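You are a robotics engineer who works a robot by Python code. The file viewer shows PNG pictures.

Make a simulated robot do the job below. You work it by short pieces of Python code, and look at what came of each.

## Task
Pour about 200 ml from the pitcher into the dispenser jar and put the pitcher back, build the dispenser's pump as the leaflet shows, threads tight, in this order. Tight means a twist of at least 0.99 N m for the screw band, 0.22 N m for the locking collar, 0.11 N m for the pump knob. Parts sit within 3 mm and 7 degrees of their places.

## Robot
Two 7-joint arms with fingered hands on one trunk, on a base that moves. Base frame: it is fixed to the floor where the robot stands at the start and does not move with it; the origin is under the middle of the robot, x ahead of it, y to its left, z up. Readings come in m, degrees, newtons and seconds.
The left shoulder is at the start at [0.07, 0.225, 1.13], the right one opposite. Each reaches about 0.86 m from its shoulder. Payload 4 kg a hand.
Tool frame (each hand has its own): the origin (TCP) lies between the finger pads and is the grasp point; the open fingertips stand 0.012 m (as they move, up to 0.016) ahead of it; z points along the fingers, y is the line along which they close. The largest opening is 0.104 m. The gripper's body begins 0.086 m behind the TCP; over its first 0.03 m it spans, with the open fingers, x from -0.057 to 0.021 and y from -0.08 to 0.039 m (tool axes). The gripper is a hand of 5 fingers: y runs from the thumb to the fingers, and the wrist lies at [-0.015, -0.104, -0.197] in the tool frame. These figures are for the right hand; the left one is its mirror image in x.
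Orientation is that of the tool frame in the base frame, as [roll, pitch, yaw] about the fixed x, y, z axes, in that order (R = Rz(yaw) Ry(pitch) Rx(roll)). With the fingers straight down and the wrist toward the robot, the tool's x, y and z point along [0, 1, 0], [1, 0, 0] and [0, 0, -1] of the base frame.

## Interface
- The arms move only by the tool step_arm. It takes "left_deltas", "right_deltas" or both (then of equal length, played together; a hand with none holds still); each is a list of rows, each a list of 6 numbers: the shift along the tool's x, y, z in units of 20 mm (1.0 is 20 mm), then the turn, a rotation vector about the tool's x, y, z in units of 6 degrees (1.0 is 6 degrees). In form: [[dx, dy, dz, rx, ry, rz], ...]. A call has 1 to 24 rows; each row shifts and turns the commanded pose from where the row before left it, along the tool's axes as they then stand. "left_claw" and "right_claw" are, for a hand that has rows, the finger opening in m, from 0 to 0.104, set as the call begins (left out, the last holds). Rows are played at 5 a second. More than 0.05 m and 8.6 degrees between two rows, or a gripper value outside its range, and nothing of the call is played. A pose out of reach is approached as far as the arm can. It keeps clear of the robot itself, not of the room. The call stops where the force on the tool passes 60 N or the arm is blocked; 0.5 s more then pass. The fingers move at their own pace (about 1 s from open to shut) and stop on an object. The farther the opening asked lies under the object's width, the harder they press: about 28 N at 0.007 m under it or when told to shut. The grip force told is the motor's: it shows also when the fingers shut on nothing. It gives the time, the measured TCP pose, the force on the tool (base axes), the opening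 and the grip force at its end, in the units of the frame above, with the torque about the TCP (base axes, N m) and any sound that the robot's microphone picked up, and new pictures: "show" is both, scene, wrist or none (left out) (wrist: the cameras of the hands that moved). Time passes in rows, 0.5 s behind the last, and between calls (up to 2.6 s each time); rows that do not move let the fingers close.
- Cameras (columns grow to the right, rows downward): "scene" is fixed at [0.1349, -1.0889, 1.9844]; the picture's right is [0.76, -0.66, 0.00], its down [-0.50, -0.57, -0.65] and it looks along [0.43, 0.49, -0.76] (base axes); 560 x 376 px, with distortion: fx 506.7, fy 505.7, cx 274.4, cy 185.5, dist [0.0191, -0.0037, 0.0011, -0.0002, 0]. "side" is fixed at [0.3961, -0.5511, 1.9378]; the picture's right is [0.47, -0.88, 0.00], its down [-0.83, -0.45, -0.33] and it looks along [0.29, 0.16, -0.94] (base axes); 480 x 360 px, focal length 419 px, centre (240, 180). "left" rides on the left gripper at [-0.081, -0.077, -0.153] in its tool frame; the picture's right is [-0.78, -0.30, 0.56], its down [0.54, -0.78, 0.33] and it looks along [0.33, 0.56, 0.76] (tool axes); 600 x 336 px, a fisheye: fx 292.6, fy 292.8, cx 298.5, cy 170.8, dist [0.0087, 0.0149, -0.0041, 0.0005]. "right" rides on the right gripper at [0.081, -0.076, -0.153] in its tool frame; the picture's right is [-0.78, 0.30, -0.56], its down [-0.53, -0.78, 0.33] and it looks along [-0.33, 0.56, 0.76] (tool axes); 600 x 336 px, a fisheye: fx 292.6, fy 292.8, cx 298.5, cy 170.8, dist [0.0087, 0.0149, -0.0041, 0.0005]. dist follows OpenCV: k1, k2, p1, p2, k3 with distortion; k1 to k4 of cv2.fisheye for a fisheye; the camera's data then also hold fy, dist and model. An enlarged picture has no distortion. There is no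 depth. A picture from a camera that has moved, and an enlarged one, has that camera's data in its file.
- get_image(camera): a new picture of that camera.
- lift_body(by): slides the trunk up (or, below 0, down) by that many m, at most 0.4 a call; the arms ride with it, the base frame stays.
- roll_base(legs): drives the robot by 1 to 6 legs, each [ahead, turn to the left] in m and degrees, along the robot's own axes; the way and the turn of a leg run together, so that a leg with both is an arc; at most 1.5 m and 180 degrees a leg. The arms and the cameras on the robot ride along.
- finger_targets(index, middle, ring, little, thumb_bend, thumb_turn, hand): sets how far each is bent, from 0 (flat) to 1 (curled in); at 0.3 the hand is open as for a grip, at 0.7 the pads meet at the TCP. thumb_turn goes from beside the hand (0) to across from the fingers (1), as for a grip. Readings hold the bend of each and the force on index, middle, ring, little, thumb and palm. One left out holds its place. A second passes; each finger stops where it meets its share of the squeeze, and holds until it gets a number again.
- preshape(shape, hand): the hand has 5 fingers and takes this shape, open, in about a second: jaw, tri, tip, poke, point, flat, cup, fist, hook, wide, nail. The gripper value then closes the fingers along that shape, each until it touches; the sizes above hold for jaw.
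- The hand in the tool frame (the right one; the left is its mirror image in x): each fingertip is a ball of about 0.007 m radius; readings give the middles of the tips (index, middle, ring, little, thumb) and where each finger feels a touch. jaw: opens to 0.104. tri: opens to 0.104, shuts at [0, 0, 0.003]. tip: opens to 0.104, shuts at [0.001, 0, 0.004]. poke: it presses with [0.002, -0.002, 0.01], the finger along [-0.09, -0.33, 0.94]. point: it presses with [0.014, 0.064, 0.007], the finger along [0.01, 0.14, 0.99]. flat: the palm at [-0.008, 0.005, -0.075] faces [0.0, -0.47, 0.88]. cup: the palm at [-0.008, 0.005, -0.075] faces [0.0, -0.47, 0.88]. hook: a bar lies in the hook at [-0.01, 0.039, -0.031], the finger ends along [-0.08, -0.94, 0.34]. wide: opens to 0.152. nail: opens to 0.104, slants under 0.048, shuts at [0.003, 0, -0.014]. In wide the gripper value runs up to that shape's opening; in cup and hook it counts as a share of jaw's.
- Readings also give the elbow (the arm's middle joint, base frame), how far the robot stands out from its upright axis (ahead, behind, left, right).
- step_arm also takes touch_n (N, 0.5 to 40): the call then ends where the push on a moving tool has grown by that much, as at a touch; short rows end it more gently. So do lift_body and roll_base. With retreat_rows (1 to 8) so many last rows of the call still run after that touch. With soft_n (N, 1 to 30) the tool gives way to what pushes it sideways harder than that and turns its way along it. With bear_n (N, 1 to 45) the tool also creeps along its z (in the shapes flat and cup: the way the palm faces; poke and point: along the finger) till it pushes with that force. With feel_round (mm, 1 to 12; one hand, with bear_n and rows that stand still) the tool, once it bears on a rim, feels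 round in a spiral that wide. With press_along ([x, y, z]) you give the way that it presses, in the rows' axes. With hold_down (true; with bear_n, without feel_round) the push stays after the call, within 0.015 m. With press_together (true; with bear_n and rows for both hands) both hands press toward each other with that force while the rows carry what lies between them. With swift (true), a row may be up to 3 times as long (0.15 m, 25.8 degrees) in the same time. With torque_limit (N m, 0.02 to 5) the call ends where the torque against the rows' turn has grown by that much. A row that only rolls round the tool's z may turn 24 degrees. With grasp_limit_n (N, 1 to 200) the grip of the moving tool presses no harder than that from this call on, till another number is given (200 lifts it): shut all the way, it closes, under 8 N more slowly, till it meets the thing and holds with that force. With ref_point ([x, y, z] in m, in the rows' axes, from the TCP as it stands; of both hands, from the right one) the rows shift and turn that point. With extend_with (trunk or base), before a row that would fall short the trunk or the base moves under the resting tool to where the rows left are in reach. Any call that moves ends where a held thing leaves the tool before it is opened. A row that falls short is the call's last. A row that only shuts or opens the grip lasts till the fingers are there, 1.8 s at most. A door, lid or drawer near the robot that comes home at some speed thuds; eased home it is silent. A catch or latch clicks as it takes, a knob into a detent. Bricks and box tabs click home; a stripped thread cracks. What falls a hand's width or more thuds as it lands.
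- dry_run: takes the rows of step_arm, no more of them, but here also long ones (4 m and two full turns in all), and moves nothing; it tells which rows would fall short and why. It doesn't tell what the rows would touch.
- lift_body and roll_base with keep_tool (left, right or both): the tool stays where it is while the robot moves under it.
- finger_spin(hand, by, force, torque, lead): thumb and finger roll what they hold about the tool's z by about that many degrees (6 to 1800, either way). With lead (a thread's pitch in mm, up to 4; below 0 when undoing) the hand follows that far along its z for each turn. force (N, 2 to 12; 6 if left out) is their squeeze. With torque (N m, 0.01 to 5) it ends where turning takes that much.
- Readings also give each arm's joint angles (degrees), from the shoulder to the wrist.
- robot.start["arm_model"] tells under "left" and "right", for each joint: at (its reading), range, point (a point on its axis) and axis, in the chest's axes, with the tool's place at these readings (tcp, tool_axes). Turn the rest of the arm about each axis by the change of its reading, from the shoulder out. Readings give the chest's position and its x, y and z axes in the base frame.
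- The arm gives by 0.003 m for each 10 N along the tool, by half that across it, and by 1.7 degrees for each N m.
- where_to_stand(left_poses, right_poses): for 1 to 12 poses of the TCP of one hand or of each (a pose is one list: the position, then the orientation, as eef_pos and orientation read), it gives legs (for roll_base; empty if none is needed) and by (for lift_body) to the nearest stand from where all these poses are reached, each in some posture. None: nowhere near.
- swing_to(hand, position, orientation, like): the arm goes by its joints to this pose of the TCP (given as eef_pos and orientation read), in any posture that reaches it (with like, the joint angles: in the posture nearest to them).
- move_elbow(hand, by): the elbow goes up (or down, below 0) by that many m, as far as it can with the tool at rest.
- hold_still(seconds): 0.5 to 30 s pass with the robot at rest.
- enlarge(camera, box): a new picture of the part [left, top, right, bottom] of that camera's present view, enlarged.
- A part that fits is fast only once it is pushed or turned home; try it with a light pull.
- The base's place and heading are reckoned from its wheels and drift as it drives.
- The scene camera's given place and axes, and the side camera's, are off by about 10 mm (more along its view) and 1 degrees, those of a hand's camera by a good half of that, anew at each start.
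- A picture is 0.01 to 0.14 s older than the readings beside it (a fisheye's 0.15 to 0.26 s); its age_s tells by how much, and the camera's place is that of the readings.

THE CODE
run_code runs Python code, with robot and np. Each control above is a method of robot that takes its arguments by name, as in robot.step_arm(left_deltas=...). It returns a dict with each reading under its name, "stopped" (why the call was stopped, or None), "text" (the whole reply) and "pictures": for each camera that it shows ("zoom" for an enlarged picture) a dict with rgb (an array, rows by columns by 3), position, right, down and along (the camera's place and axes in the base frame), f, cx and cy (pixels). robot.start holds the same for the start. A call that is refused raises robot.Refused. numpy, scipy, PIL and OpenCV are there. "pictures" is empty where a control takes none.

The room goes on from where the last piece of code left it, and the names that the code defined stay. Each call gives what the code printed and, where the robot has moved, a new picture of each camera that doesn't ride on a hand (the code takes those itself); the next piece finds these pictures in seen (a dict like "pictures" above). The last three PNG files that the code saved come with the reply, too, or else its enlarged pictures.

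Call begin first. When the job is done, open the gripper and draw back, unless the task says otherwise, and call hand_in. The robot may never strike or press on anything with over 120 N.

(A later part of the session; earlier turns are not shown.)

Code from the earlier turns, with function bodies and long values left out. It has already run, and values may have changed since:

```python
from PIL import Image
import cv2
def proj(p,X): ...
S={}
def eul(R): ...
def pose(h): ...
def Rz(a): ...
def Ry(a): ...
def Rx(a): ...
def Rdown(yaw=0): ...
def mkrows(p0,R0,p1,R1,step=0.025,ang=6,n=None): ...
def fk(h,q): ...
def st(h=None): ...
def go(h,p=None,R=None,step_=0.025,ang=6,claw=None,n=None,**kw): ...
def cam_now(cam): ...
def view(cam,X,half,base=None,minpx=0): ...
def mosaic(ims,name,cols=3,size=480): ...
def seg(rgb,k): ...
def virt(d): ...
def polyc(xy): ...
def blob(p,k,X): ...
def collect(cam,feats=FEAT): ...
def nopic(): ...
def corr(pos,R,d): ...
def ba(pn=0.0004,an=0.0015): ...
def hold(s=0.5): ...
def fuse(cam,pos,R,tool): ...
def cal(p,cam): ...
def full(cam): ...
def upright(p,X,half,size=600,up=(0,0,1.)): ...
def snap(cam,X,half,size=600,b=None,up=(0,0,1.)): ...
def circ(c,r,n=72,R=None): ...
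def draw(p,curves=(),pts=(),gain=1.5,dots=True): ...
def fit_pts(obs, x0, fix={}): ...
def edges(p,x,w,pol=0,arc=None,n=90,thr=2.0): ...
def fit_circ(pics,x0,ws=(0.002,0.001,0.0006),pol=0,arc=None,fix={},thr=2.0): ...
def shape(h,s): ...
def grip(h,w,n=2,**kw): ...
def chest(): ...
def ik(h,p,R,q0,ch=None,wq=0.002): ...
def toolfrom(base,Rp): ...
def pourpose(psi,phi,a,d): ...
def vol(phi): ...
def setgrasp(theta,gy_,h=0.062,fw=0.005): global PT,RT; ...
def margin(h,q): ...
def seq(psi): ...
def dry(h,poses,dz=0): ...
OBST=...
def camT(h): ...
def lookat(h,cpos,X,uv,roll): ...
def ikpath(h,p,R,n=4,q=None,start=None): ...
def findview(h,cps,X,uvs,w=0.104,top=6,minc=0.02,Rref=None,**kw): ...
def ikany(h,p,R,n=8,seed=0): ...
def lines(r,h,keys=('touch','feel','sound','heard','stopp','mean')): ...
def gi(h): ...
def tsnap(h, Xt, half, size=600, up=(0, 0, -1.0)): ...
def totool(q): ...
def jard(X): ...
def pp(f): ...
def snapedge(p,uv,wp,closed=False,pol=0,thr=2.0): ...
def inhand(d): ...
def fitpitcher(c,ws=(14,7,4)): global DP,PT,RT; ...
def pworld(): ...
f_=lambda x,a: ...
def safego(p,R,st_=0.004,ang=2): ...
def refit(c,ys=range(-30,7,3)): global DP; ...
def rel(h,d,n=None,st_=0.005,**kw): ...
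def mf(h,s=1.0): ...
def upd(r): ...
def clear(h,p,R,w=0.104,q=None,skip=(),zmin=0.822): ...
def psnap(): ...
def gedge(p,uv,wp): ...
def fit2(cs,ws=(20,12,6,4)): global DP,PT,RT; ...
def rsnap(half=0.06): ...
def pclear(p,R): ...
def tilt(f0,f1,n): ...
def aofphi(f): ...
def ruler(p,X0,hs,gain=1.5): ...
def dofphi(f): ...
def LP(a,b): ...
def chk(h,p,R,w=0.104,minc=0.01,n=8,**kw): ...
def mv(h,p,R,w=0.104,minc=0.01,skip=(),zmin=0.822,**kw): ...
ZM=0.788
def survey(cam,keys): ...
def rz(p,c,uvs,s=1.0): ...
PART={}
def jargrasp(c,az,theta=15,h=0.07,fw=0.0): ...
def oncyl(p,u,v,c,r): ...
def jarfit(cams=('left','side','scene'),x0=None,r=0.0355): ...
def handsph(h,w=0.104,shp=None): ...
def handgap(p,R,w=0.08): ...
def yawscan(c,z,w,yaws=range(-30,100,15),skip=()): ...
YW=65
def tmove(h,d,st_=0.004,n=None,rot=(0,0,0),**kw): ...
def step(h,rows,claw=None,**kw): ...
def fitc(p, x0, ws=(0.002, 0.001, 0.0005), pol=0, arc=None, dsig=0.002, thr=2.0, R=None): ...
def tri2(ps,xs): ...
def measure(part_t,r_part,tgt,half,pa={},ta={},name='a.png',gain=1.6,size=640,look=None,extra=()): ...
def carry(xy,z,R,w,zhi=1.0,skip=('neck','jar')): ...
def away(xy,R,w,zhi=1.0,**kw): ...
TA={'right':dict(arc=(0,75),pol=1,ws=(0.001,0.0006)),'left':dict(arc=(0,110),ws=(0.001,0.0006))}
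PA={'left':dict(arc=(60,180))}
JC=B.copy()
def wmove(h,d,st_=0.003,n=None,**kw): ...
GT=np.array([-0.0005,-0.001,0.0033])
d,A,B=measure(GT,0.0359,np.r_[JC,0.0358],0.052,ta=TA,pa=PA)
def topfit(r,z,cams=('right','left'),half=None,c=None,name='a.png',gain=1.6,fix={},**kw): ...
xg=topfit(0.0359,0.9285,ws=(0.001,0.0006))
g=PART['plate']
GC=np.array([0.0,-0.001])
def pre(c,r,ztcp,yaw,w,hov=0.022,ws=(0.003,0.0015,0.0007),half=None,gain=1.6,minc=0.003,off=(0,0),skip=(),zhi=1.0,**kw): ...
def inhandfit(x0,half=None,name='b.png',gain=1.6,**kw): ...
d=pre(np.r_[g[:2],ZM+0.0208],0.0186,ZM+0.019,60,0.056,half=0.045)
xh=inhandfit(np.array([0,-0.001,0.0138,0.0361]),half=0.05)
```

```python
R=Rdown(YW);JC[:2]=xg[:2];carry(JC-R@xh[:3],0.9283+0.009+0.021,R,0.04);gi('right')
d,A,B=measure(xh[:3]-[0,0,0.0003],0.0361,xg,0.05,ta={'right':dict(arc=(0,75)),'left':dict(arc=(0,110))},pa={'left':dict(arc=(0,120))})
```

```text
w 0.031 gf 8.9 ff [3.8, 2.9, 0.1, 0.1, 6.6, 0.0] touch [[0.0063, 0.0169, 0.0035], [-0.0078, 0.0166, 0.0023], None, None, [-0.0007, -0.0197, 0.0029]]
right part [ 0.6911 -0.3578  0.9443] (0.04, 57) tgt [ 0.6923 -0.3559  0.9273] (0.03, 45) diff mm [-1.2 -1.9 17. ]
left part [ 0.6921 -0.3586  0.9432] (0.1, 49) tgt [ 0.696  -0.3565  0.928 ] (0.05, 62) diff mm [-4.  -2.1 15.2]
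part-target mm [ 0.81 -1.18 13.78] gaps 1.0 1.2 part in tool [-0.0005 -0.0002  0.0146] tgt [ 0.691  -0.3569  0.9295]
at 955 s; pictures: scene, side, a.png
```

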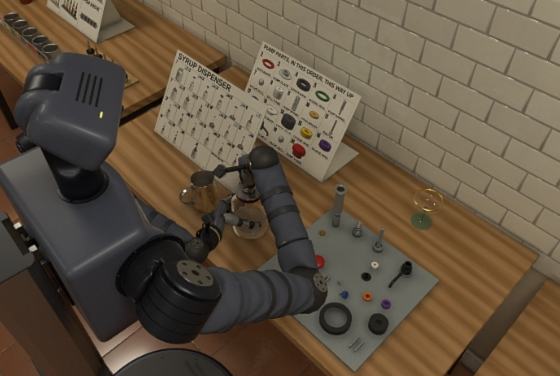

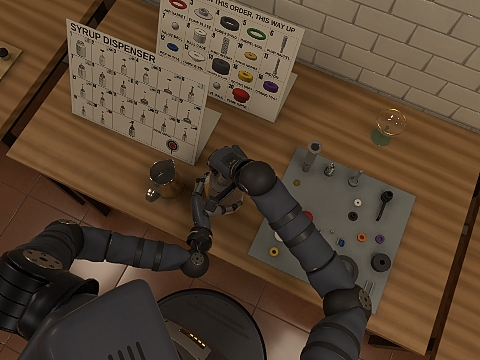

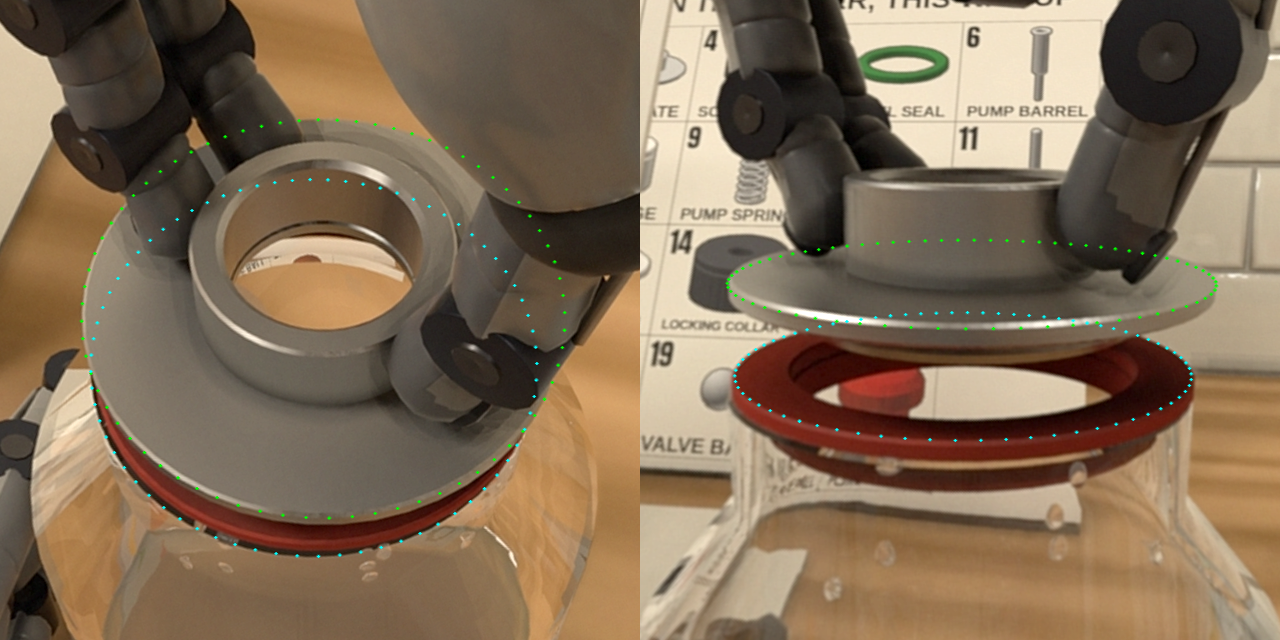

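```python
def measure(part_t,r_part,tgt,half,pa={},ta={},name='a.png',gain=1.6,size=600,look=None,extra=(),quiet=False):
    hold(0.9);bR=full('right');p,R=bR['tool'];Xp=p+R@np.asarray(part_t,float)[:3];mid=(Xp+tgt[:3])/2 if look is None else look
    ps=[snap('right',mid,half,size,bR),snap('left',mid,half,size)];xp=[];xt=[];ims=[]
    def one(q,X,r,o):
        o=dict(o);dz=o.pop('dz',0);r=o.pop('r',r);o.setdefault('dsig',0.0007);x,e,n=fitc(q,np.r_[X+[0,0,dz],r],**o);return x[:3]-[0,0,dz],circ(x[:3],r),(e,n)
    for q in ps:
        c=q['cam'];a=one(q,Xp,r_part,pa.get(c,{}));b=one(q,tgt[:3],tgt[3],ta.get(c,{}));xp.append(a[0]);xt.append(b[0])
        if not quiet: print(c,'part',a[0],a[2],'tgt',b[0],b[2],'diff mm',((a[0]-b[0])*1e3).round(1))
        ims.append(draw(q,[a[1],b[1]]+list(extra),gain=gain))
    A,ea=tri2(ps,xp);B,eb=tri2(ps,xt);print('part-target mm',((A-B)*1e3).round(2),'gaps',(ea[0]*2e3).round(1),(eb[0]*2e3).round(1),'part in tool',R.T@(A-p),'tgt',B)
    mosaic(ims,name,2,size);globals()['LAST']=ps
    return A-B,A,B
wmove('right',[0.0015,0.002,-0.001],n=2)
TA={'right':dict(arc=(0,70),dz=-0.0027,r=0.0358,pol=1,ws=(0.0012,0.0006)),'left':dict(arc=(0,110),ws=(0.0012,0.0006))};PA={'right':dict(dz=0.016,r=0.0186,ws=(0.0015,0.0007)),'left':dict(arc=(0,120))}
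d,A,B=measure([-0.0005,-0.0003,0.0142],0.0361,xg,0.05,ta=TA,pa=PA)
```

```text
right part [ 0.6931 -0.3559  0.942 ] (0.1, 68) tgt [ 0.6937 -0.3559  0.9288] (0.03, 44) diff mm [-0.7  0.  13.2]
left part [ 0.6942 -0.3557  0.9426] (0.15, 35) tgt [ 0.694  -0.3568  0.9288] (0.08, 41) diff mm [ 0.2  1.1 13.8]
part-target mm [-1.23  0.29 13.97] gaps 0.0 0.9 part in tool [ 0.0008 -0.0011  0.0137] tgt [ 0.6937 -0.3564  0.9289]
at 956 s; pictures: scene, side, a.png
```

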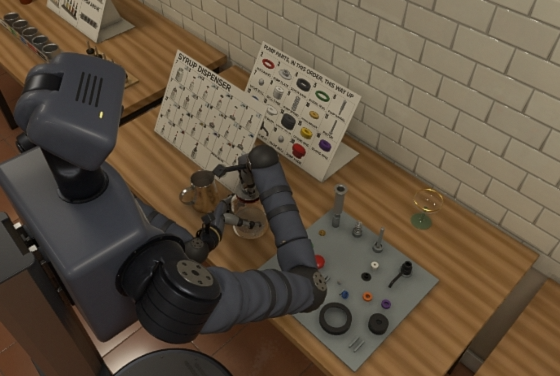

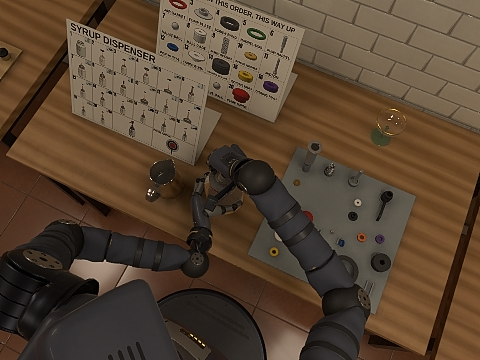

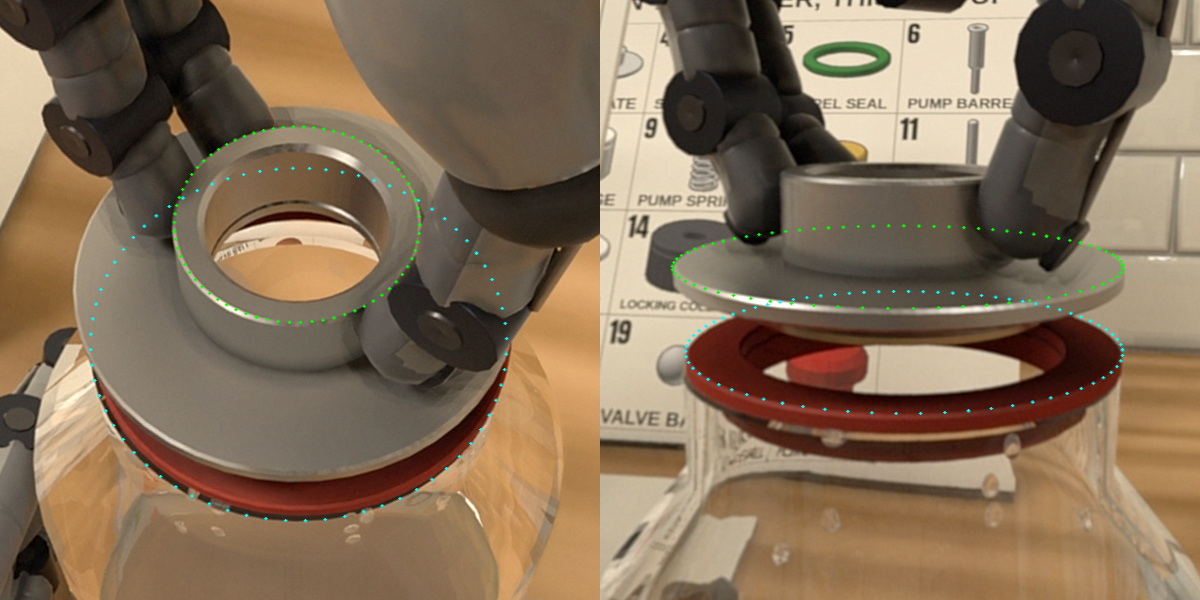

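```python
wmove('right',[0.001,-0.0006,0],n=2);z0=pose('right')[0][2];r=wmove('right',[0,0,-0.015],0.0007,touch_n=3);print('sank',z0-S['right_eef_pos'][2],mf('right'));tmove('right',[0,0,0.0008],n=2);print(mf('right'),S['right_eef_pos']);gi('right')
c=snap('left',JC+[0,0,0.008],0.045);Image.fromarray(draw(c,[circ(xg[:3],0.0358)])).save('b.png')
```

```text
STOP: stopped in row 20 (right hand): the force on the tool changed by as much as was asked
sank 0.00880000000000003 [-0.65  2.02  4.12]
[-1.58  0.67  3.95] [0.6934, -0.3562, 0.9455]
w 0.0298 gf 8.4 ff [0.0, 0.0, 0.1, 0.0, 0.0, 0.0] touch None
at 964 s; pictures: scene, side, b.png
```

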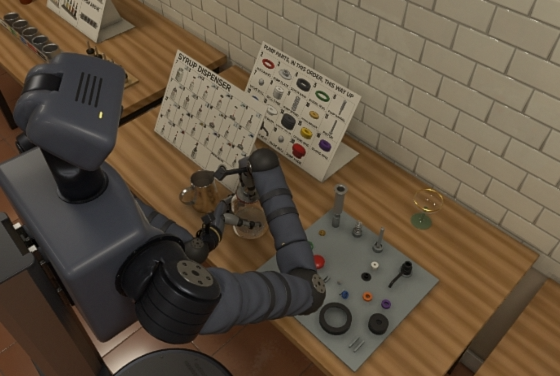

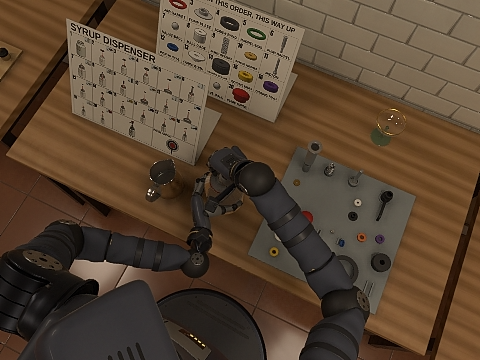

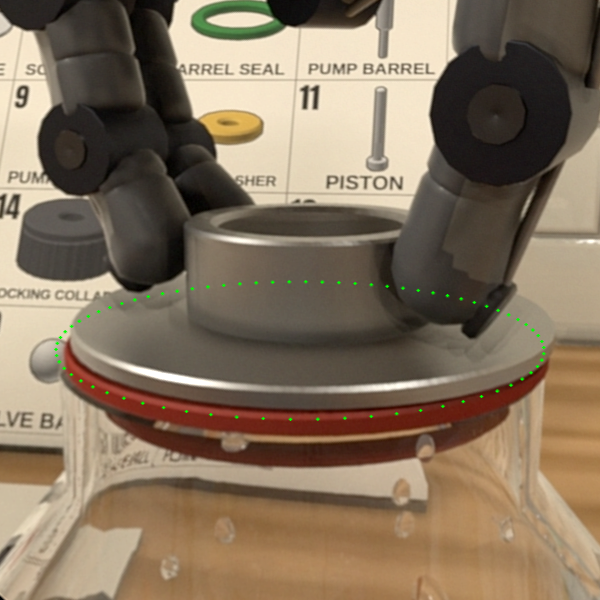

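```python
tmove('right',[0,0,-0.0008],n=1);grip('right',0.058,3);tmove('right',[0,0,-0.03],0.008);hold(1)
xp=topfit(0.0186,0.9465,half=0.048,ws=(0.002,0.001,0.0006));print(fit_circ(LAST,np.r_[xp[:2],xp[2]-0.016,0.0361],ws=(0.001,0.0006)))
```

```text
top (array([ 0.6949, -0.3566,  0.9452,  0.019 ]), np.float64(0.081), [81, 84])
(array([ 0.6962, -0.3563,  0.9287,  0.0366]), np.float64(0.155), [80, 39])
at 969 s; pictures: scene, side, a.png
```

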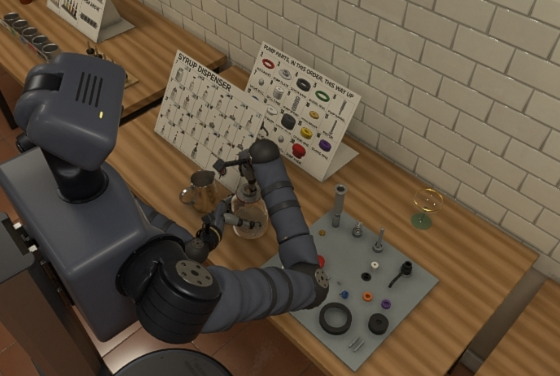

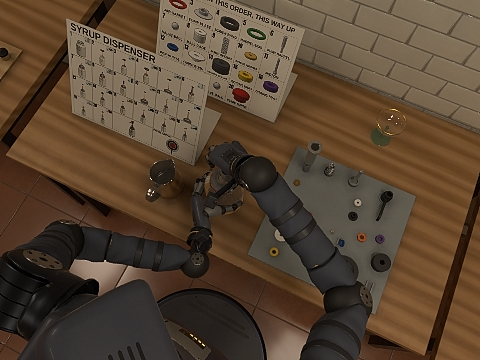

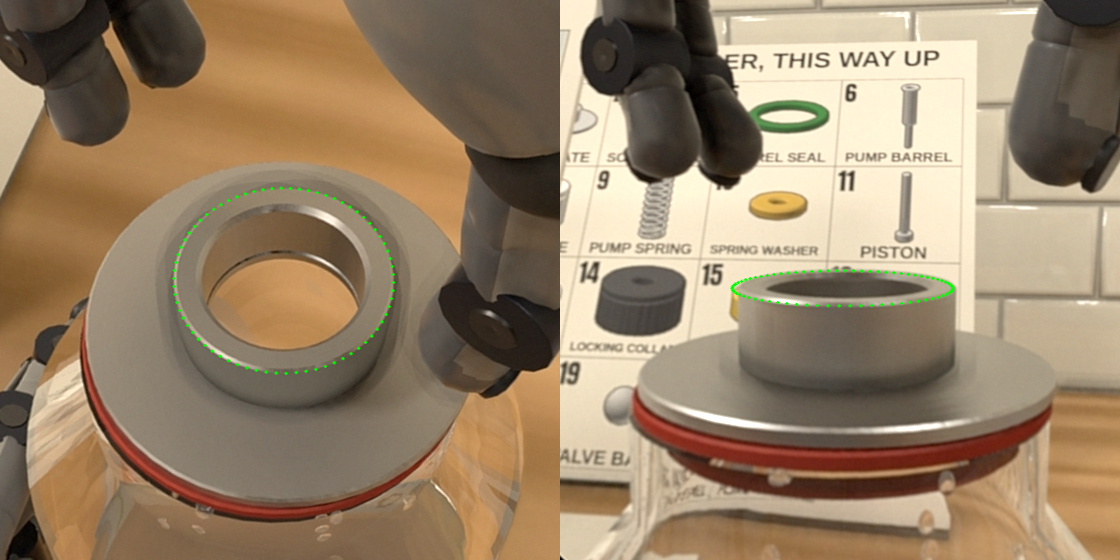

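```python
def platecheck():
    hold(0.9);ps=[snap(k,JC+[0,0,0.008],0.046,620) for k in('right','left')]
    a=fitc(ps[0],np.r_[xp[:3],0.0188],dsig=0.0003);b=fitc(ps[0],np.r_[JC[:2],0.9256,0.0358],arc=(0,70),pol=1,ws=(0.0012,0.0006),dsig=0.0003)
    c=fitc(ps[1],np.r_[xp[:3],0.0188],dsig=0.0003);e=fitc(ps[1],np.r_[JC[:2],0.9256,0.0358],arc=(0,100),ws=(0.0012,0.0006),dsig=0.0003)
    print('right boss',a,'rim',b,'\nleft boss',c,'rim',e);print('off',((a[0]-b[0])[:3]*1e3).round(1),((c[0]-e[0])[:3]*1e3).round(1))
    mosaic([draw(ps[0],[circ(a[0][:3],0.0188),circ(b[0][:3],0.0358)]),draw(ps[1],[circ(c[0][:3],0.0188),circ(e[0][:3],0.0358)])],'a.png',2,620);return a[0],b[0]
a_,b_=platecheck()
p,R=pose('right');xt=R.T@(a_[:3]-p);print(xt)
tmove('right',[xt[0],xt[1]+0.0005,0.0275],0.004,touch_n=2);grip('right',0.02,4,grasp_limit_n=5);gi('right');print(mf('right'),S['right_eef_pos']);gi('right')
```

```text
right boss (array([ 0.6948, -0.3565,  0.9454,  0.0188]), 0.14, 67) rim (array([ 0.693 , -0.3556,  0.9257,  0.0358]), 0.03, 37) 
left boss (array([ 0.6949, -0.3573,  0.9451,  0.0188]), 0.12, 66) rim (array([ 0.6932, -0.3564,  0.9256,  0.0358]), 0.09, 32)
off [ 1.8 -0.9 19.7] [ 1.7 -0.8 19.5]
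[-0.0005  0.0005  0.0289]
w 0.0255 gf 1.2 ff [0.0, 0.1, 0.0, 0.0, 0.1, 0.0] touch None
[-0.43  2.08  2.96] [0.6962, -0.357, 0.9486]
w 0.0269 gf 5.1 ff [0.1, 0.1, 0.0, 0.0, 0.0, 0.1] touch None
at 975 s; pictures: scene, side, a.png
```

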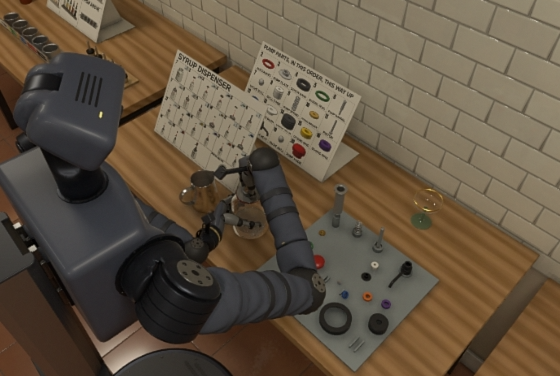

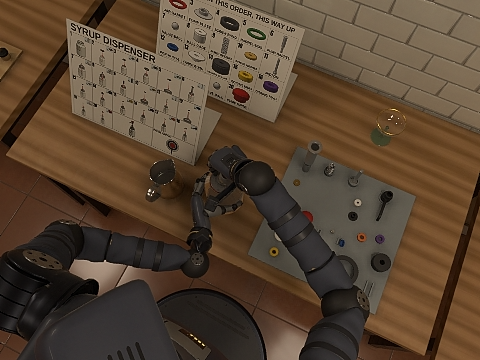

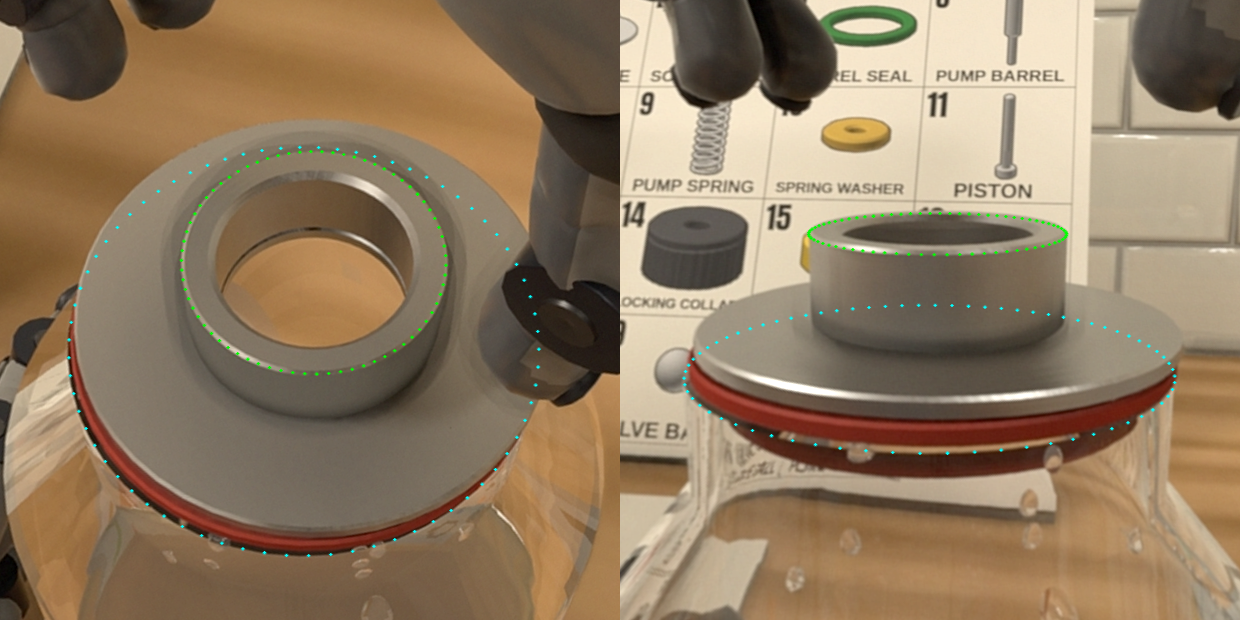

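```python
grip('right',0.052,3);tmove('right',[0,0,0.0045],0.001,touch_n=2);print(S['right_eef_pos']);grip('right',0.02,4,grasp_limit_n=6);hold(1);gi('right');f0=mf('right',2);print(f0,S['right_eef_pos']);gi('left')
c0=snap('left',JC+[0,0,0.008],0.046,600)
wmove('right',[-0.0017,0.0008,0],n=4);print(mf('right',2),mf('left',1),S['right_eef_pos']);gi('right');gi('left')
c1=snap('left',JC+[0,0,0.008],0.046,600);mosaic([draw(c0),draw(c1)],'a.png',2,600)
```

```text
STOP: stopped in row 5 (right hand): the force on the tool changed by as much as was asked
[0.695, -0.3563, 0.9434]
w 0.0288 gf 5.9 ff [0.0, 0.1, 0.0, 0.1, 0.1, 0.0] touch None
[-1.04  1.66  3.3 ] [0.694, -0.3559, 0.9446]
w 0.1088 gf 10.3 ff [7.3, 2.9, 1.6, 0.1, 12.3, 0.0] touch [[-0.0086, 0.0455, -0.0245], [0.0108, 0.0495, 0.0022], [0.0264, 0.0485, 0.0027], None, [-0.0027, -0.0493, -0.0258]]
[-0.26  1.54  3.07] [ 0.05 -0.98  0.27] [0.6953, -0.3546, 0.9443]
w 0.028 gf 6.2 ff [0.1, 0.0, 0.0, 0.0, 0.1, 0.1] touch None
w 0.1088 gf 10.5 ff [7.5, 2.8, 1.6, 0.0, 12.3, 0.0] touch [[-0.0081, 0.0453, -0.0241], [0.0117, 0.0487, 0.0027], [0.0285, 0.0494, 0.0018], None, [-0.0021, -0.0498, -0.0263]]
at 987 s; pictures: scene, side, a.png
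```

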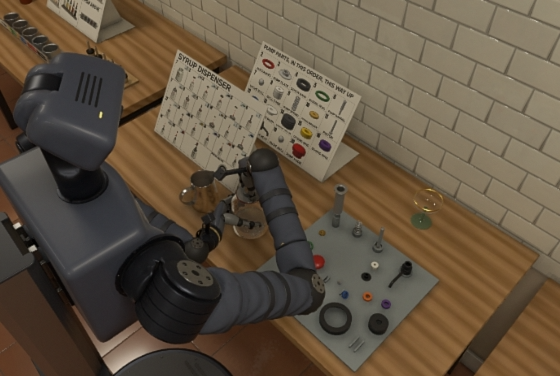

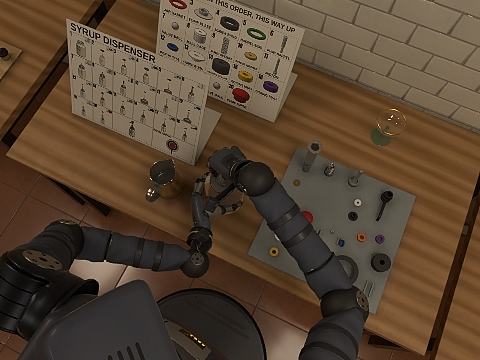

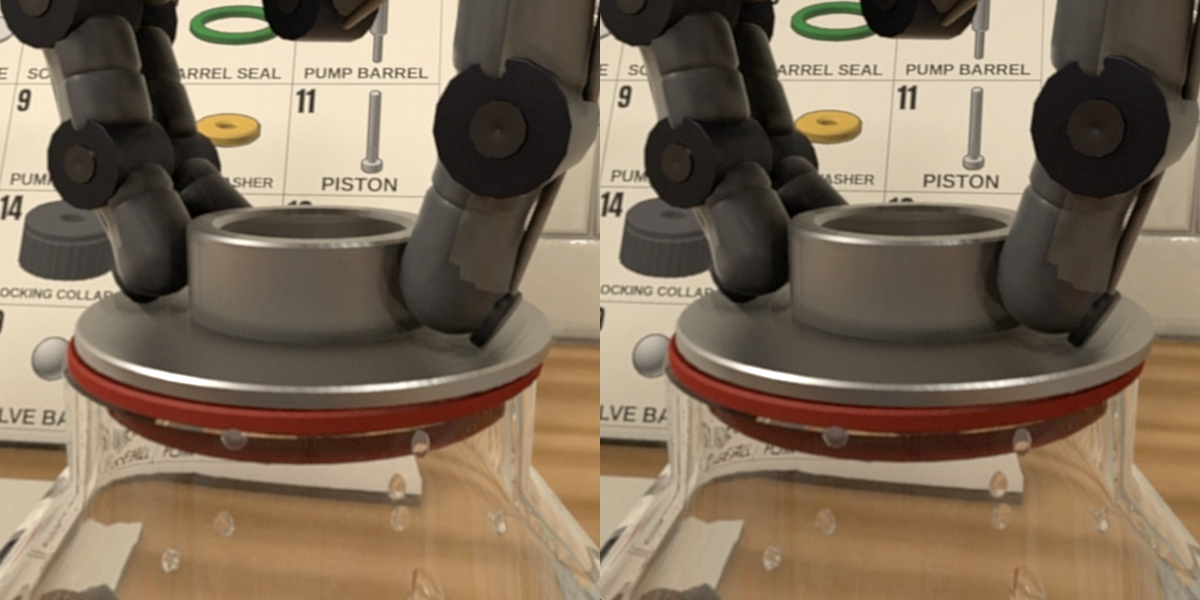

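```python
for i in range(4):
    tmove('right',[0,0,-0.0008],n=2);print(mf('right',1.5),mf('left',1),S['right_eef_pos']);gi('right')
    if S['right_mean force'][2]<-3: break
c2=snap('left',JC+[0,0,0.008],0.046,600);Image.fromarray(draw(c2)).save('a.png')
```

```text
[-0.19  2.18  2.5 ] [-0.28 -1.6   0.37] [0.6934, -0.3549, 0.9453]
w 0.0282 gf 6.0 ff [0.0, 0.1, 0.0, 0.0, 0.0, 0.0] touch None
[-1.28  2.27  2.35] [-0.06 -1.34  0.07] [0.6928, -0.3557, 0.9447]
w 0.0278 gf 6.4 ff [0.1, 0.0, 0.0, 0.1, 0.1, 0.0] touch None
[-0.87  1.61  2.55] [ 0.1  -1.12  0.16] [0.6916, -0.3552, 0.9462]
w 0.0279 gf 5.9 ff [0.0, 0.0, 0.0, 0.1, 0.0, 0.0] touch None
[-1.15  2.43  2.17] [-0.15 -1.82  0.1 ] [0.6938, -0.3542, 0.9479]
w 0.0279 gf 5.5 ff [0.0, 0.1, 0.0, 0.0, 0.0, 0.1] touch None
at 999 s; pictures: scene, side, a.png
```

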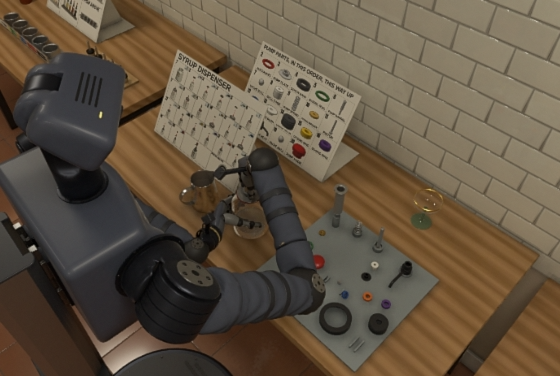

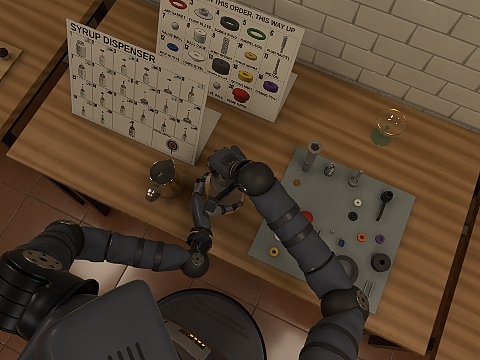

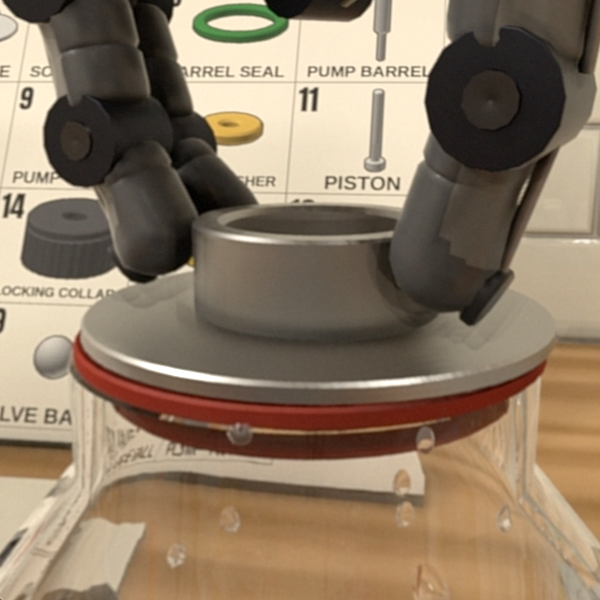

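```python
grip('right',0.05,3);print(mf('right'));r=tmove('right',[0,0,0.007],0.0005,touch_n=2);tmove('right',[0,0,0.0006],n=1);r=hold(1.5)
print('\n'.join(l for l in r['text'].split('\n') if l.startswith('right') or 'touch' in l))
tmove('right',[0,0,-0.03],0.006);a_,b_=platecheck()
```

```text
[-0.21  0.12  0.02]
STOP: stopped in row 10 (right hand): the force on the tool changed by as much as was asked
left_touch: [[-0.0083, 0.0465, -0.024], [0.0107, 0.0482, 0.0026], [0.028, 0.0497, 0.0025], -, [-0.0022, -0.0504, -0.0254]]
right_eef_pos: [0.6947, -0.3568, 0.9437]
right_orientation: [179.8, -0.2, 155.0]
right_wrist_force: [0.0, 0.4, 0.5]
right_mean force: [-0.41, 0.06, 0.53]
right_moment: [0.02, 0.01, -0.01]
right_gripper_width: 0.0506
right_grasp_force: 0.0
right_shape: tri
right_bend: [0.51, 0.51, 0.95, 0.96, 0.5, 1.0]
right_finger forces: [0.0, 0.0, 0.0, 0.0, 0.1, 0.0]
right_fingertips: [[0.0091, 0.0322, 0.0036], [-0.0087, 0.0318, 0.0044], [-0.0251, -0.0075, -0.0549], [-0.0367, -0.0081, -0.0628], [-0.0003, -0.0331, 0.0027]]
right_joint angles: [46.8, 7.6, -62.2, 93.4, 44.8, -70.3, 2.6]
right_elbow: [0.536, -0.7318, 1.0647]
right boss (array([ 0.6954, -0.3584,  0.9452,  0.0188]), 0.19, 55) rim (array([ 0.694 , -0.3571,  0.926 ,  0.0358]), 0.04, 33) 
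left boss (array([ 0.6951, -0.3573,  0.9456,  0.0188]), 0.19, 50) rim (array([ 0.6936, -0.3573,  0.9262,  0.0358]), 0.09, 26)
off [ 1.4 -1.4 19.3] [ 1.5 -0.  19.4]
at 1008 s; pictures: scene, side, a.png
```

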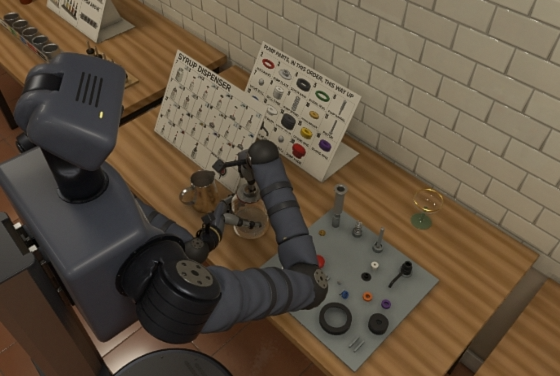

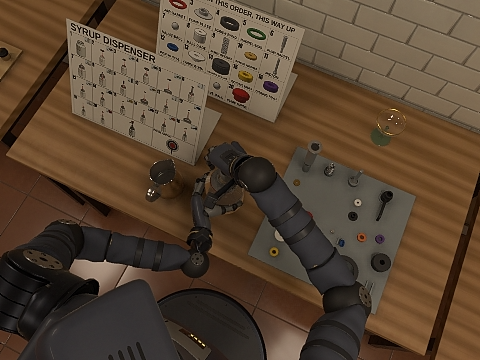

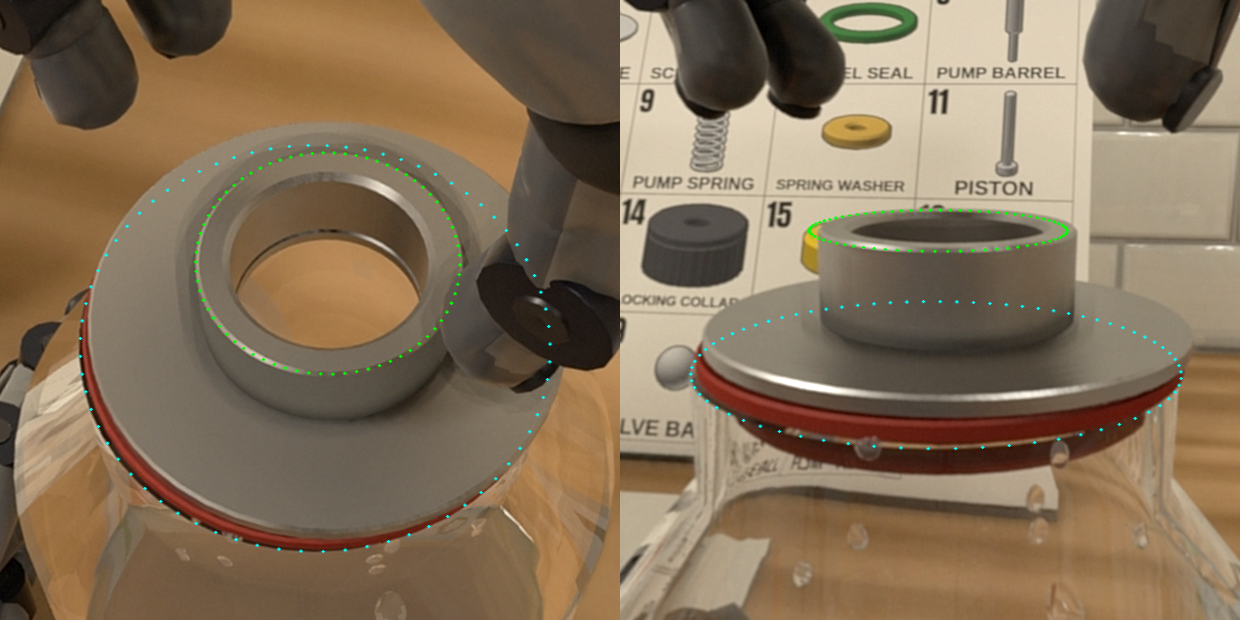

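```python
grip('left',0.085,2,grasp_limit_n=18);hold(2);JC[:2]=b_[:2];xp[:2]=a_[:2]
R=Rdown(10);print(handgap(np.r_[a_[:2],0.945],R,0.05));go('right',np.r_[a_[:2],0.975],R,0.01);hold(0.5)
def platecheck():
    hold(0.9);ps=[snap(k,JC+[0,0,0.008],0.046,620) for k in('right','left')];W=(0.003,0.0015,0.0006)
    a=fitc(ps[0],np.r_[xp[:2],0.9458,0.0185],ws=W,dsig=0.0003);b=fitc(ps[0],np.r_[a[0][:2]-POFF,0.9258,0.0358],arc=(0,70),pol=1,ws=(0.0015,0.0006),dsig=0.0003)
    c=fitc(ps[1],np.r_[a[0][:2],0.9452,0.019],ws=W,dsig=0.0003);e=fitc(ps[1],np.r_[b[0][:2],0.9258,0.0358],arc=(0,100),ws=(0.0015,0.0006),dsig=0.0003)
    print('right boss',a,'rim',b,'\nleft boss',c,'rim',e);print('off',((a[0]-b[0])[:3]*1e3).round(1),((c[0]-e[0])[:3]*1e3).round(1))
    mosaic([draw(ps[0],[circ(a[0][:3],a[0][3]),circ(b[0][:3],0.0358)]),draw(ps[1],[circ(c[0][:3],c[0][3]),circ(e[0][:3],0.0358)])],'a.png',2,620);return a[0],b[0]
POFF=np.array([0.0015,-0.001]);a_,b_=platecheck();p,R=pose('right');xt=R.T@(a_[:3]-p)
tmove('right',[xt[0],xt[1]-0.003,p[2]-0.9452],0.003,touch_n=2)
dirn=np.array([np.cos(np.radians(160)),np.sin(np.radians(160)),0]);r=wmove('right',dirn*0.009,0.0004,touch_n=2);print(mf('right'),S['right_eef_pos']);gi('right')
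for i in range(3):
    wmove('right',dirn*0.0008,n=2);f=mf('right');print(f,S['right_eef_pos'],S['right_finger forces'])
    if np.linalg.norm(f)>4: break
wmove('right',-dirn*0.005,n=2);tmove('right',[0,0,-0.03],0.006);a_,b_=platecheck()
```

```text
0.055
right boss (array([ 0.6954, -0.3575,  0.9455,  0.0185]), 0.21, 54) rim (array([ 0.6945, -0.3562,  0.926 ,  0.0358]), 0.03, 43) 
left boss (array([ 0.6952, -0.3581,  0.9441,  0.019 ]), 0.15, 67) rim (array([ 0.6942, -0.3562,  0.9245,  0.0358]), 0.18, 21)
off [ 0.8 -1.3 19.5] [ 1.  -1.8 19.5]
STOP: stopped in row 22 (right hand): the force on the tool changed by as much as was asked
[0.26 0.21 0.07] [0.6862, -0.3545, 0.9469]
w 0.05 gf 0.1 ff [0.0, 0.0, 0.0, 0.0, 0.0, 0.0] touch None
[0.82 0.07 0.64] [0.6862, -0.3541, 0.9454] [0.0, 0.1, 0.1, 0.0, 0.1, 0.1]
[0.69 0.19 0.46] [0.6864, -0.3542, 0.9453] [0.0, 0.0, 0.1, 0.1, 0.1, 0.0]
[0.64 0.07 0.27] [0.6854, -0.3537, 0.9469] [0.0, 0.0, 0.0, 0.1, 0.0, 0.0]
right boss (array([ 0.6963, -0.3559,  0.9452,  0.0185]), 0.25, 25) rim (array([ 0.6942, -0.3554,  0.9257,  0.0358]), 0.08, 30) 
left boss (array([ 0.6962, -0.3564,  0.9439,  0.019 ]), 0.03, 62) rim (array([ 0.6947, -0.3568,  0.9267,  0.0358]), 0.05, 39)
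off [ 2.1 -0.5 19.5] [ 1.5  0.4 17.2]
at 1031 s; pictures: scene, side, a.png
```

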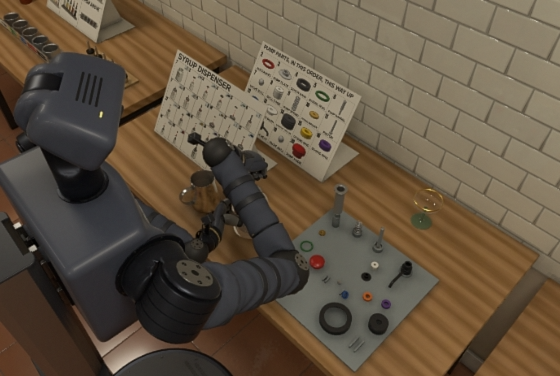

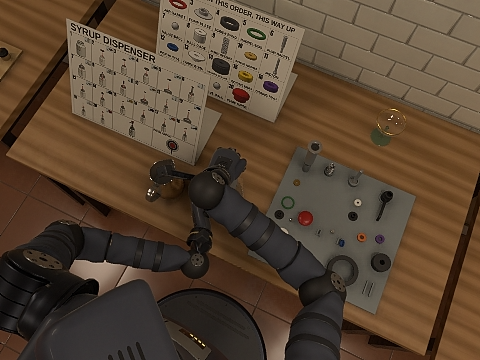

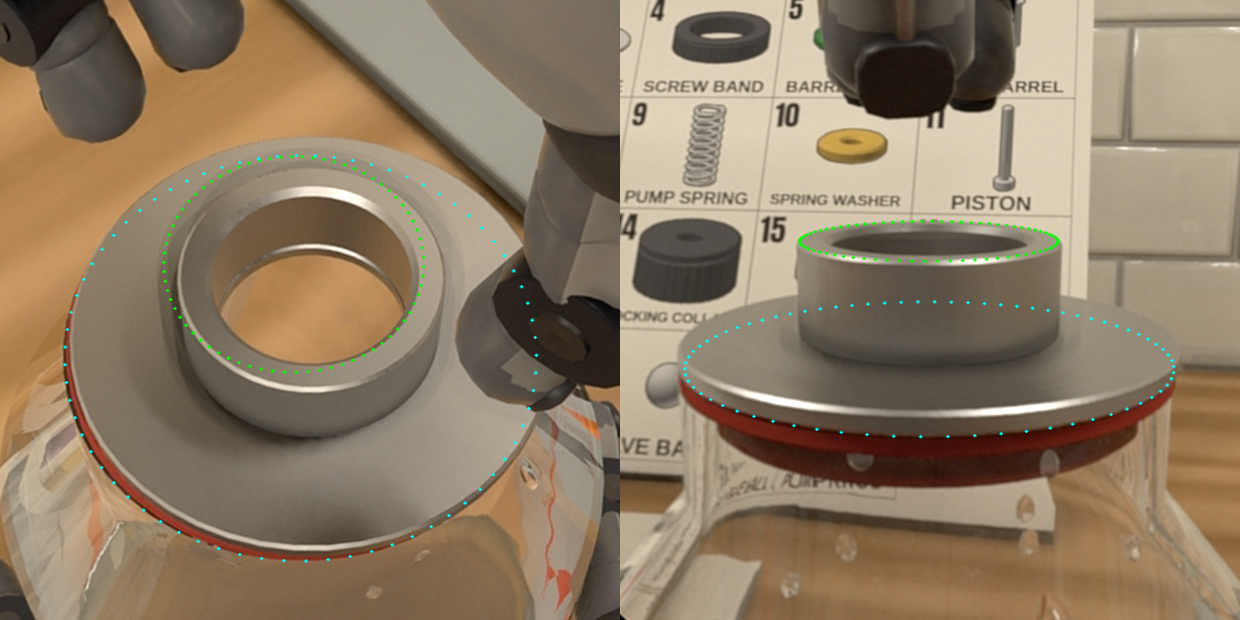

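```python
def search(p,x0,span=0.005,stp=0.0005,pol=0,arc=None):
    # coarse xy search of a circle by edge strength
    im=cv2.GaussianBlur(np.sqrt(p['rgb'].astype(np.float32)+4)*12,(0,0),1.8);gx=cv2.Sobel(im,-1,1,0);gy=cv2.Sobel(im,-1,0,1);n=72
    az=np.arctan2(*(p['position']-x0[:3])[1::-1]);rel_=np.degrees(np.abs((np.linspace(0,2*np.pi,n,endpoint=False)-az+np.pi)%(2*np.pi)-np.pi));ok=np.ones(n,bool) if arc is None else (rel_>=arc[0])&(rel_<=arc[1]);best=None
    uv0=proj(p,circ(x0[:3],x0[3],n));tg=np.roll(uv0,-1,0)-np.roll(uv0,1,0);N=np.c_[tg[:,1],-tg[:,0]];N/=np.linalg.norm(N,axis=1)[:,None]
    if ((uv0-uv0.mean(0))*N).sum()<0:N=-N
    H,W=im.shape[:2]
    for dx in np.arange(-span,span+1e-9,stp):
        for dy in np.arange(-span,span+1e-9,stp):
            c=x0[:3]+[dx,dy,0];uv=np.round(proj(p,circ(c,x0[3],n))).astype(int);u=np.clip(uv[:,0],0,W-1);v=np.clip(uv[:,1],0,H-1)
            g=gx[v,u]*N[:,:1]+gy[v,u]*N[:,1:];m=np.linalg.norm(g,axis=1) if pol==0 else np.maximum(0,pol*g.sum(1));s=np.sqrt(np.minimum(m[ok],60)).mean()
            if best is None or s>best[0]: best=(s,c)
    return np.r_[best[1],x0[3]]
def platecheck():
    hold(0.9);ps=[snap(k,JC+[0,0,0.008],0.046,620) for k in('right','left')];W=(0.0008,0.0005)
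    a=fitc(ps[0],search(ps[0],np.r_[JC[:2],0.9458,0.0183]),ws=W,dsig=0.0003);b=fitc(ps[0],search(ps[0],np.r_[JC[:2],0.9258,0.0358],0.003,pol=1,arc=(0,70)),arc=(0,70),pol=1,ws=W,dsig=0.0003)
    c=fitc(ps[1],np.r_[a[0][:2],0.9448,0.019],ws=(0.0015,0.0006),dsig=0.0003);e=fitc(ps[1],np.r_[b[0][:2],0.9252,0.0358],arc=(0,100),ws=(0.0012,0.0006),dsig=0.0003)
    print('right boss',a,'rim',b,'\nleft boss',c,'rim',e);print('off',((a[0]-b[0])[:3]*1e3).round(1),((c[0]-e[0])[:3]*1e3).round(1))
    mosaic([draw(ps[0],[circ(a[0][:3],a[0][3]),circ(b[0][:3],0.0358)]),draw(ps[1],[circ(c[0][:3],c[0][3]),circ(e[0][:3],0.0358)])],'a.png',2,620);return a[0],b[0]
tmove('right',[0,0,-0.02],0.006);a_,b_=platecheck()
```

```text
right boss (array([ 0.6922, -0.3562,  0.9459,  0.0183]), 0.07, 93) rim (array([ 0.6938, -0.3553,  0.9259,  0.0358]), 0.08, 30) 
left boss (array([ 0.6923, -0.3573,  0.9441,  0.019 ]), 0.1, 70) rim (array([ 0.6938, -0.3566,  0.9247,  0.0358]), 0.12, 31)
off [-1.6 -0.8 20. ] [-1.6 -0.7 19.4]
at 1033 s; pictures: scene, side, a.png
```

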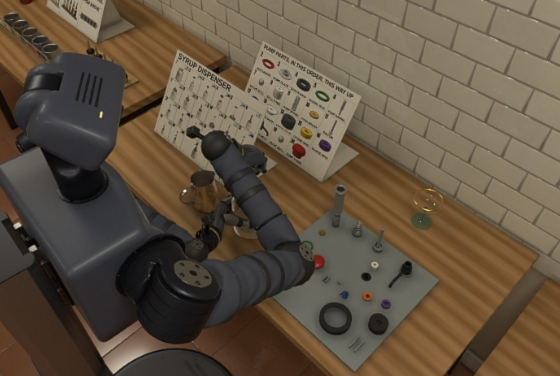

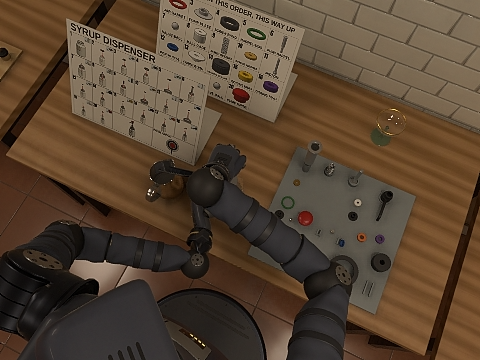

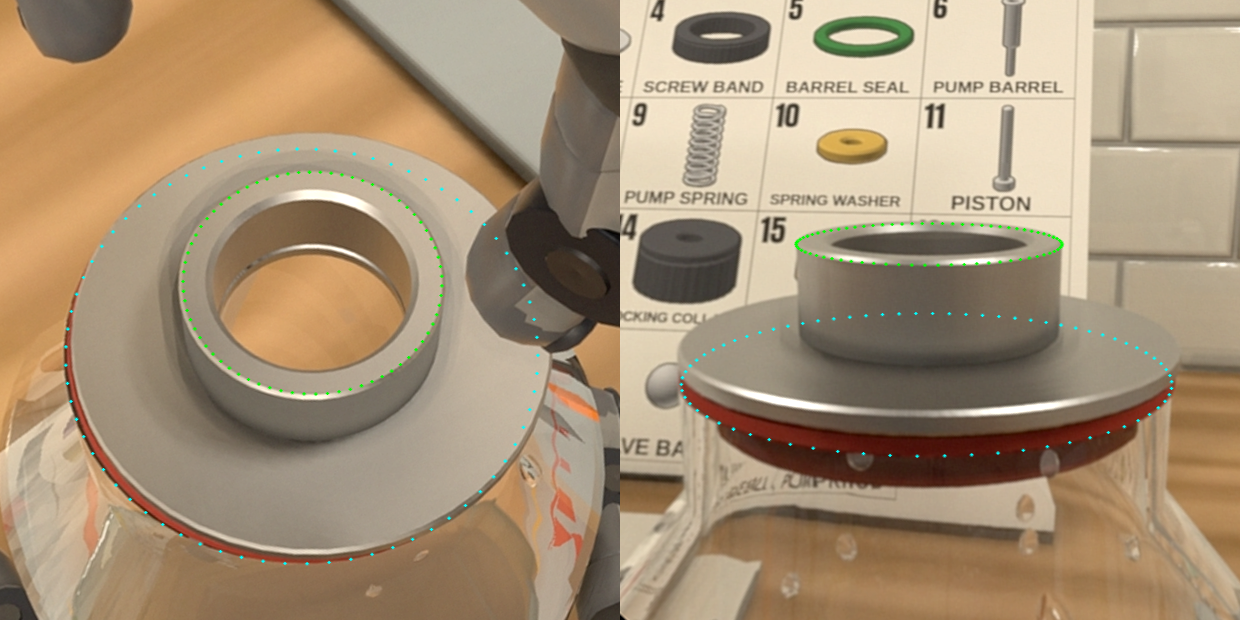

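```python
JC[:2]=b_[:2]
def roff():
    hold(0.8);q=snap('right',JC+[0,0,0.008],0.046,620);W=(0.0008,0.0005)
    a=fitc(q,search(q,np.r_[JC[:2],0.9458,0.0183],0.003),ws=W,dsig=0.0003);b=fitc(q,search(q,np.r_[JC[:2],0.9258,0.0358],0.003,pol=1,arc=(0,70)),arc=(0,70),pol=1,ws=W,dsig=0.0003)
    globals()['LAST']=[draw(q,[circ(a[0][:3],a[0][3]),circ(b[0][:3],0.0358)])];return (a[0]-b[0])[:2],a[1:],b[1:],q['tool'][1].T@(a[0][:3]-q['tool'][0])
o,_,_,xt=roff();print(o,xt);p,R=pose('right');u=o/np.linalg.norm(o);ut=(R.T@np.r_[u,0])[:2]
thumb=np.array([0,-0.0327-0.001]);d=xt[:2]+ut*0.029-thumb;print(d)
tmove('right',[d[0],d[1],0],0.004);tmove('right',[0,0,p[2]-0.9450],0.004,touch_n=2.5)
for i in range(7):
    wmove('right',np.r_[-u*(0.0025 if i==0 else 0.0006),0],n=2);o,e1,e2,xt=roff();print(i,(o*1e3).round(2),e1,e2,xt,S['right_mean force'])
    if o@u<0.0004: break
wmove('right',np.r_[u*0.003,0],n=2);tmove('right',[0,0,-0.045],0.006);a_,b_=platecheck()
```

```text
[-0.0016 -0.0008] [-0.002   0.003   0.0495]
[-0.0099  0.0088]
0 [-2.67  1.67] (0.13, 59) (0.09, 31) [ 0.0079 -0.0084 -0.0013] [-0.39, 0.13, 0.26]
1 [-2.66  1.67] (0.13, 59) (0.08, 30) [ 0.0079 -0.0084 -0.0013] [-0.03, -0.3, 0.22]
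2 [-2.66  1.67] (0.17, 47) (0.08, 29) [ 0.007  -0.0088 -0.0005] [0.15, -0.38, 0.1]
3 [-2.19  1.77] (0.21, 42) (0.1, 29) [ 0.0071 -0.0083 -0.0007] [-0.19, -0.24, -0.25]
4 [-0.21 -0.28] (0.17, 46) (0.05, 38) [ 0.0068 -0.0091 -0.0006] [-0.5, -0.5, -0.11]
right boss (array([ 0.6936, -0.3552,  0.9459,  0.0183]), 0.06, 93) rim (array([ 0.6943, -0.3548,  0.9258,  0.0358]), 0.05, 41) 
left boss (array([ 0.6938, -0.3566,  0.9441,  0.019 ]), 0.13, 65) rim (array([ 0.6943, -0.3563,  0.9245,  0.0358]), 0.24, 23)
off [-0.6 -0.4 20.1] [-0.6 -0.3 19.6]
at 1048 s; pictures: scene, side, a.png
```

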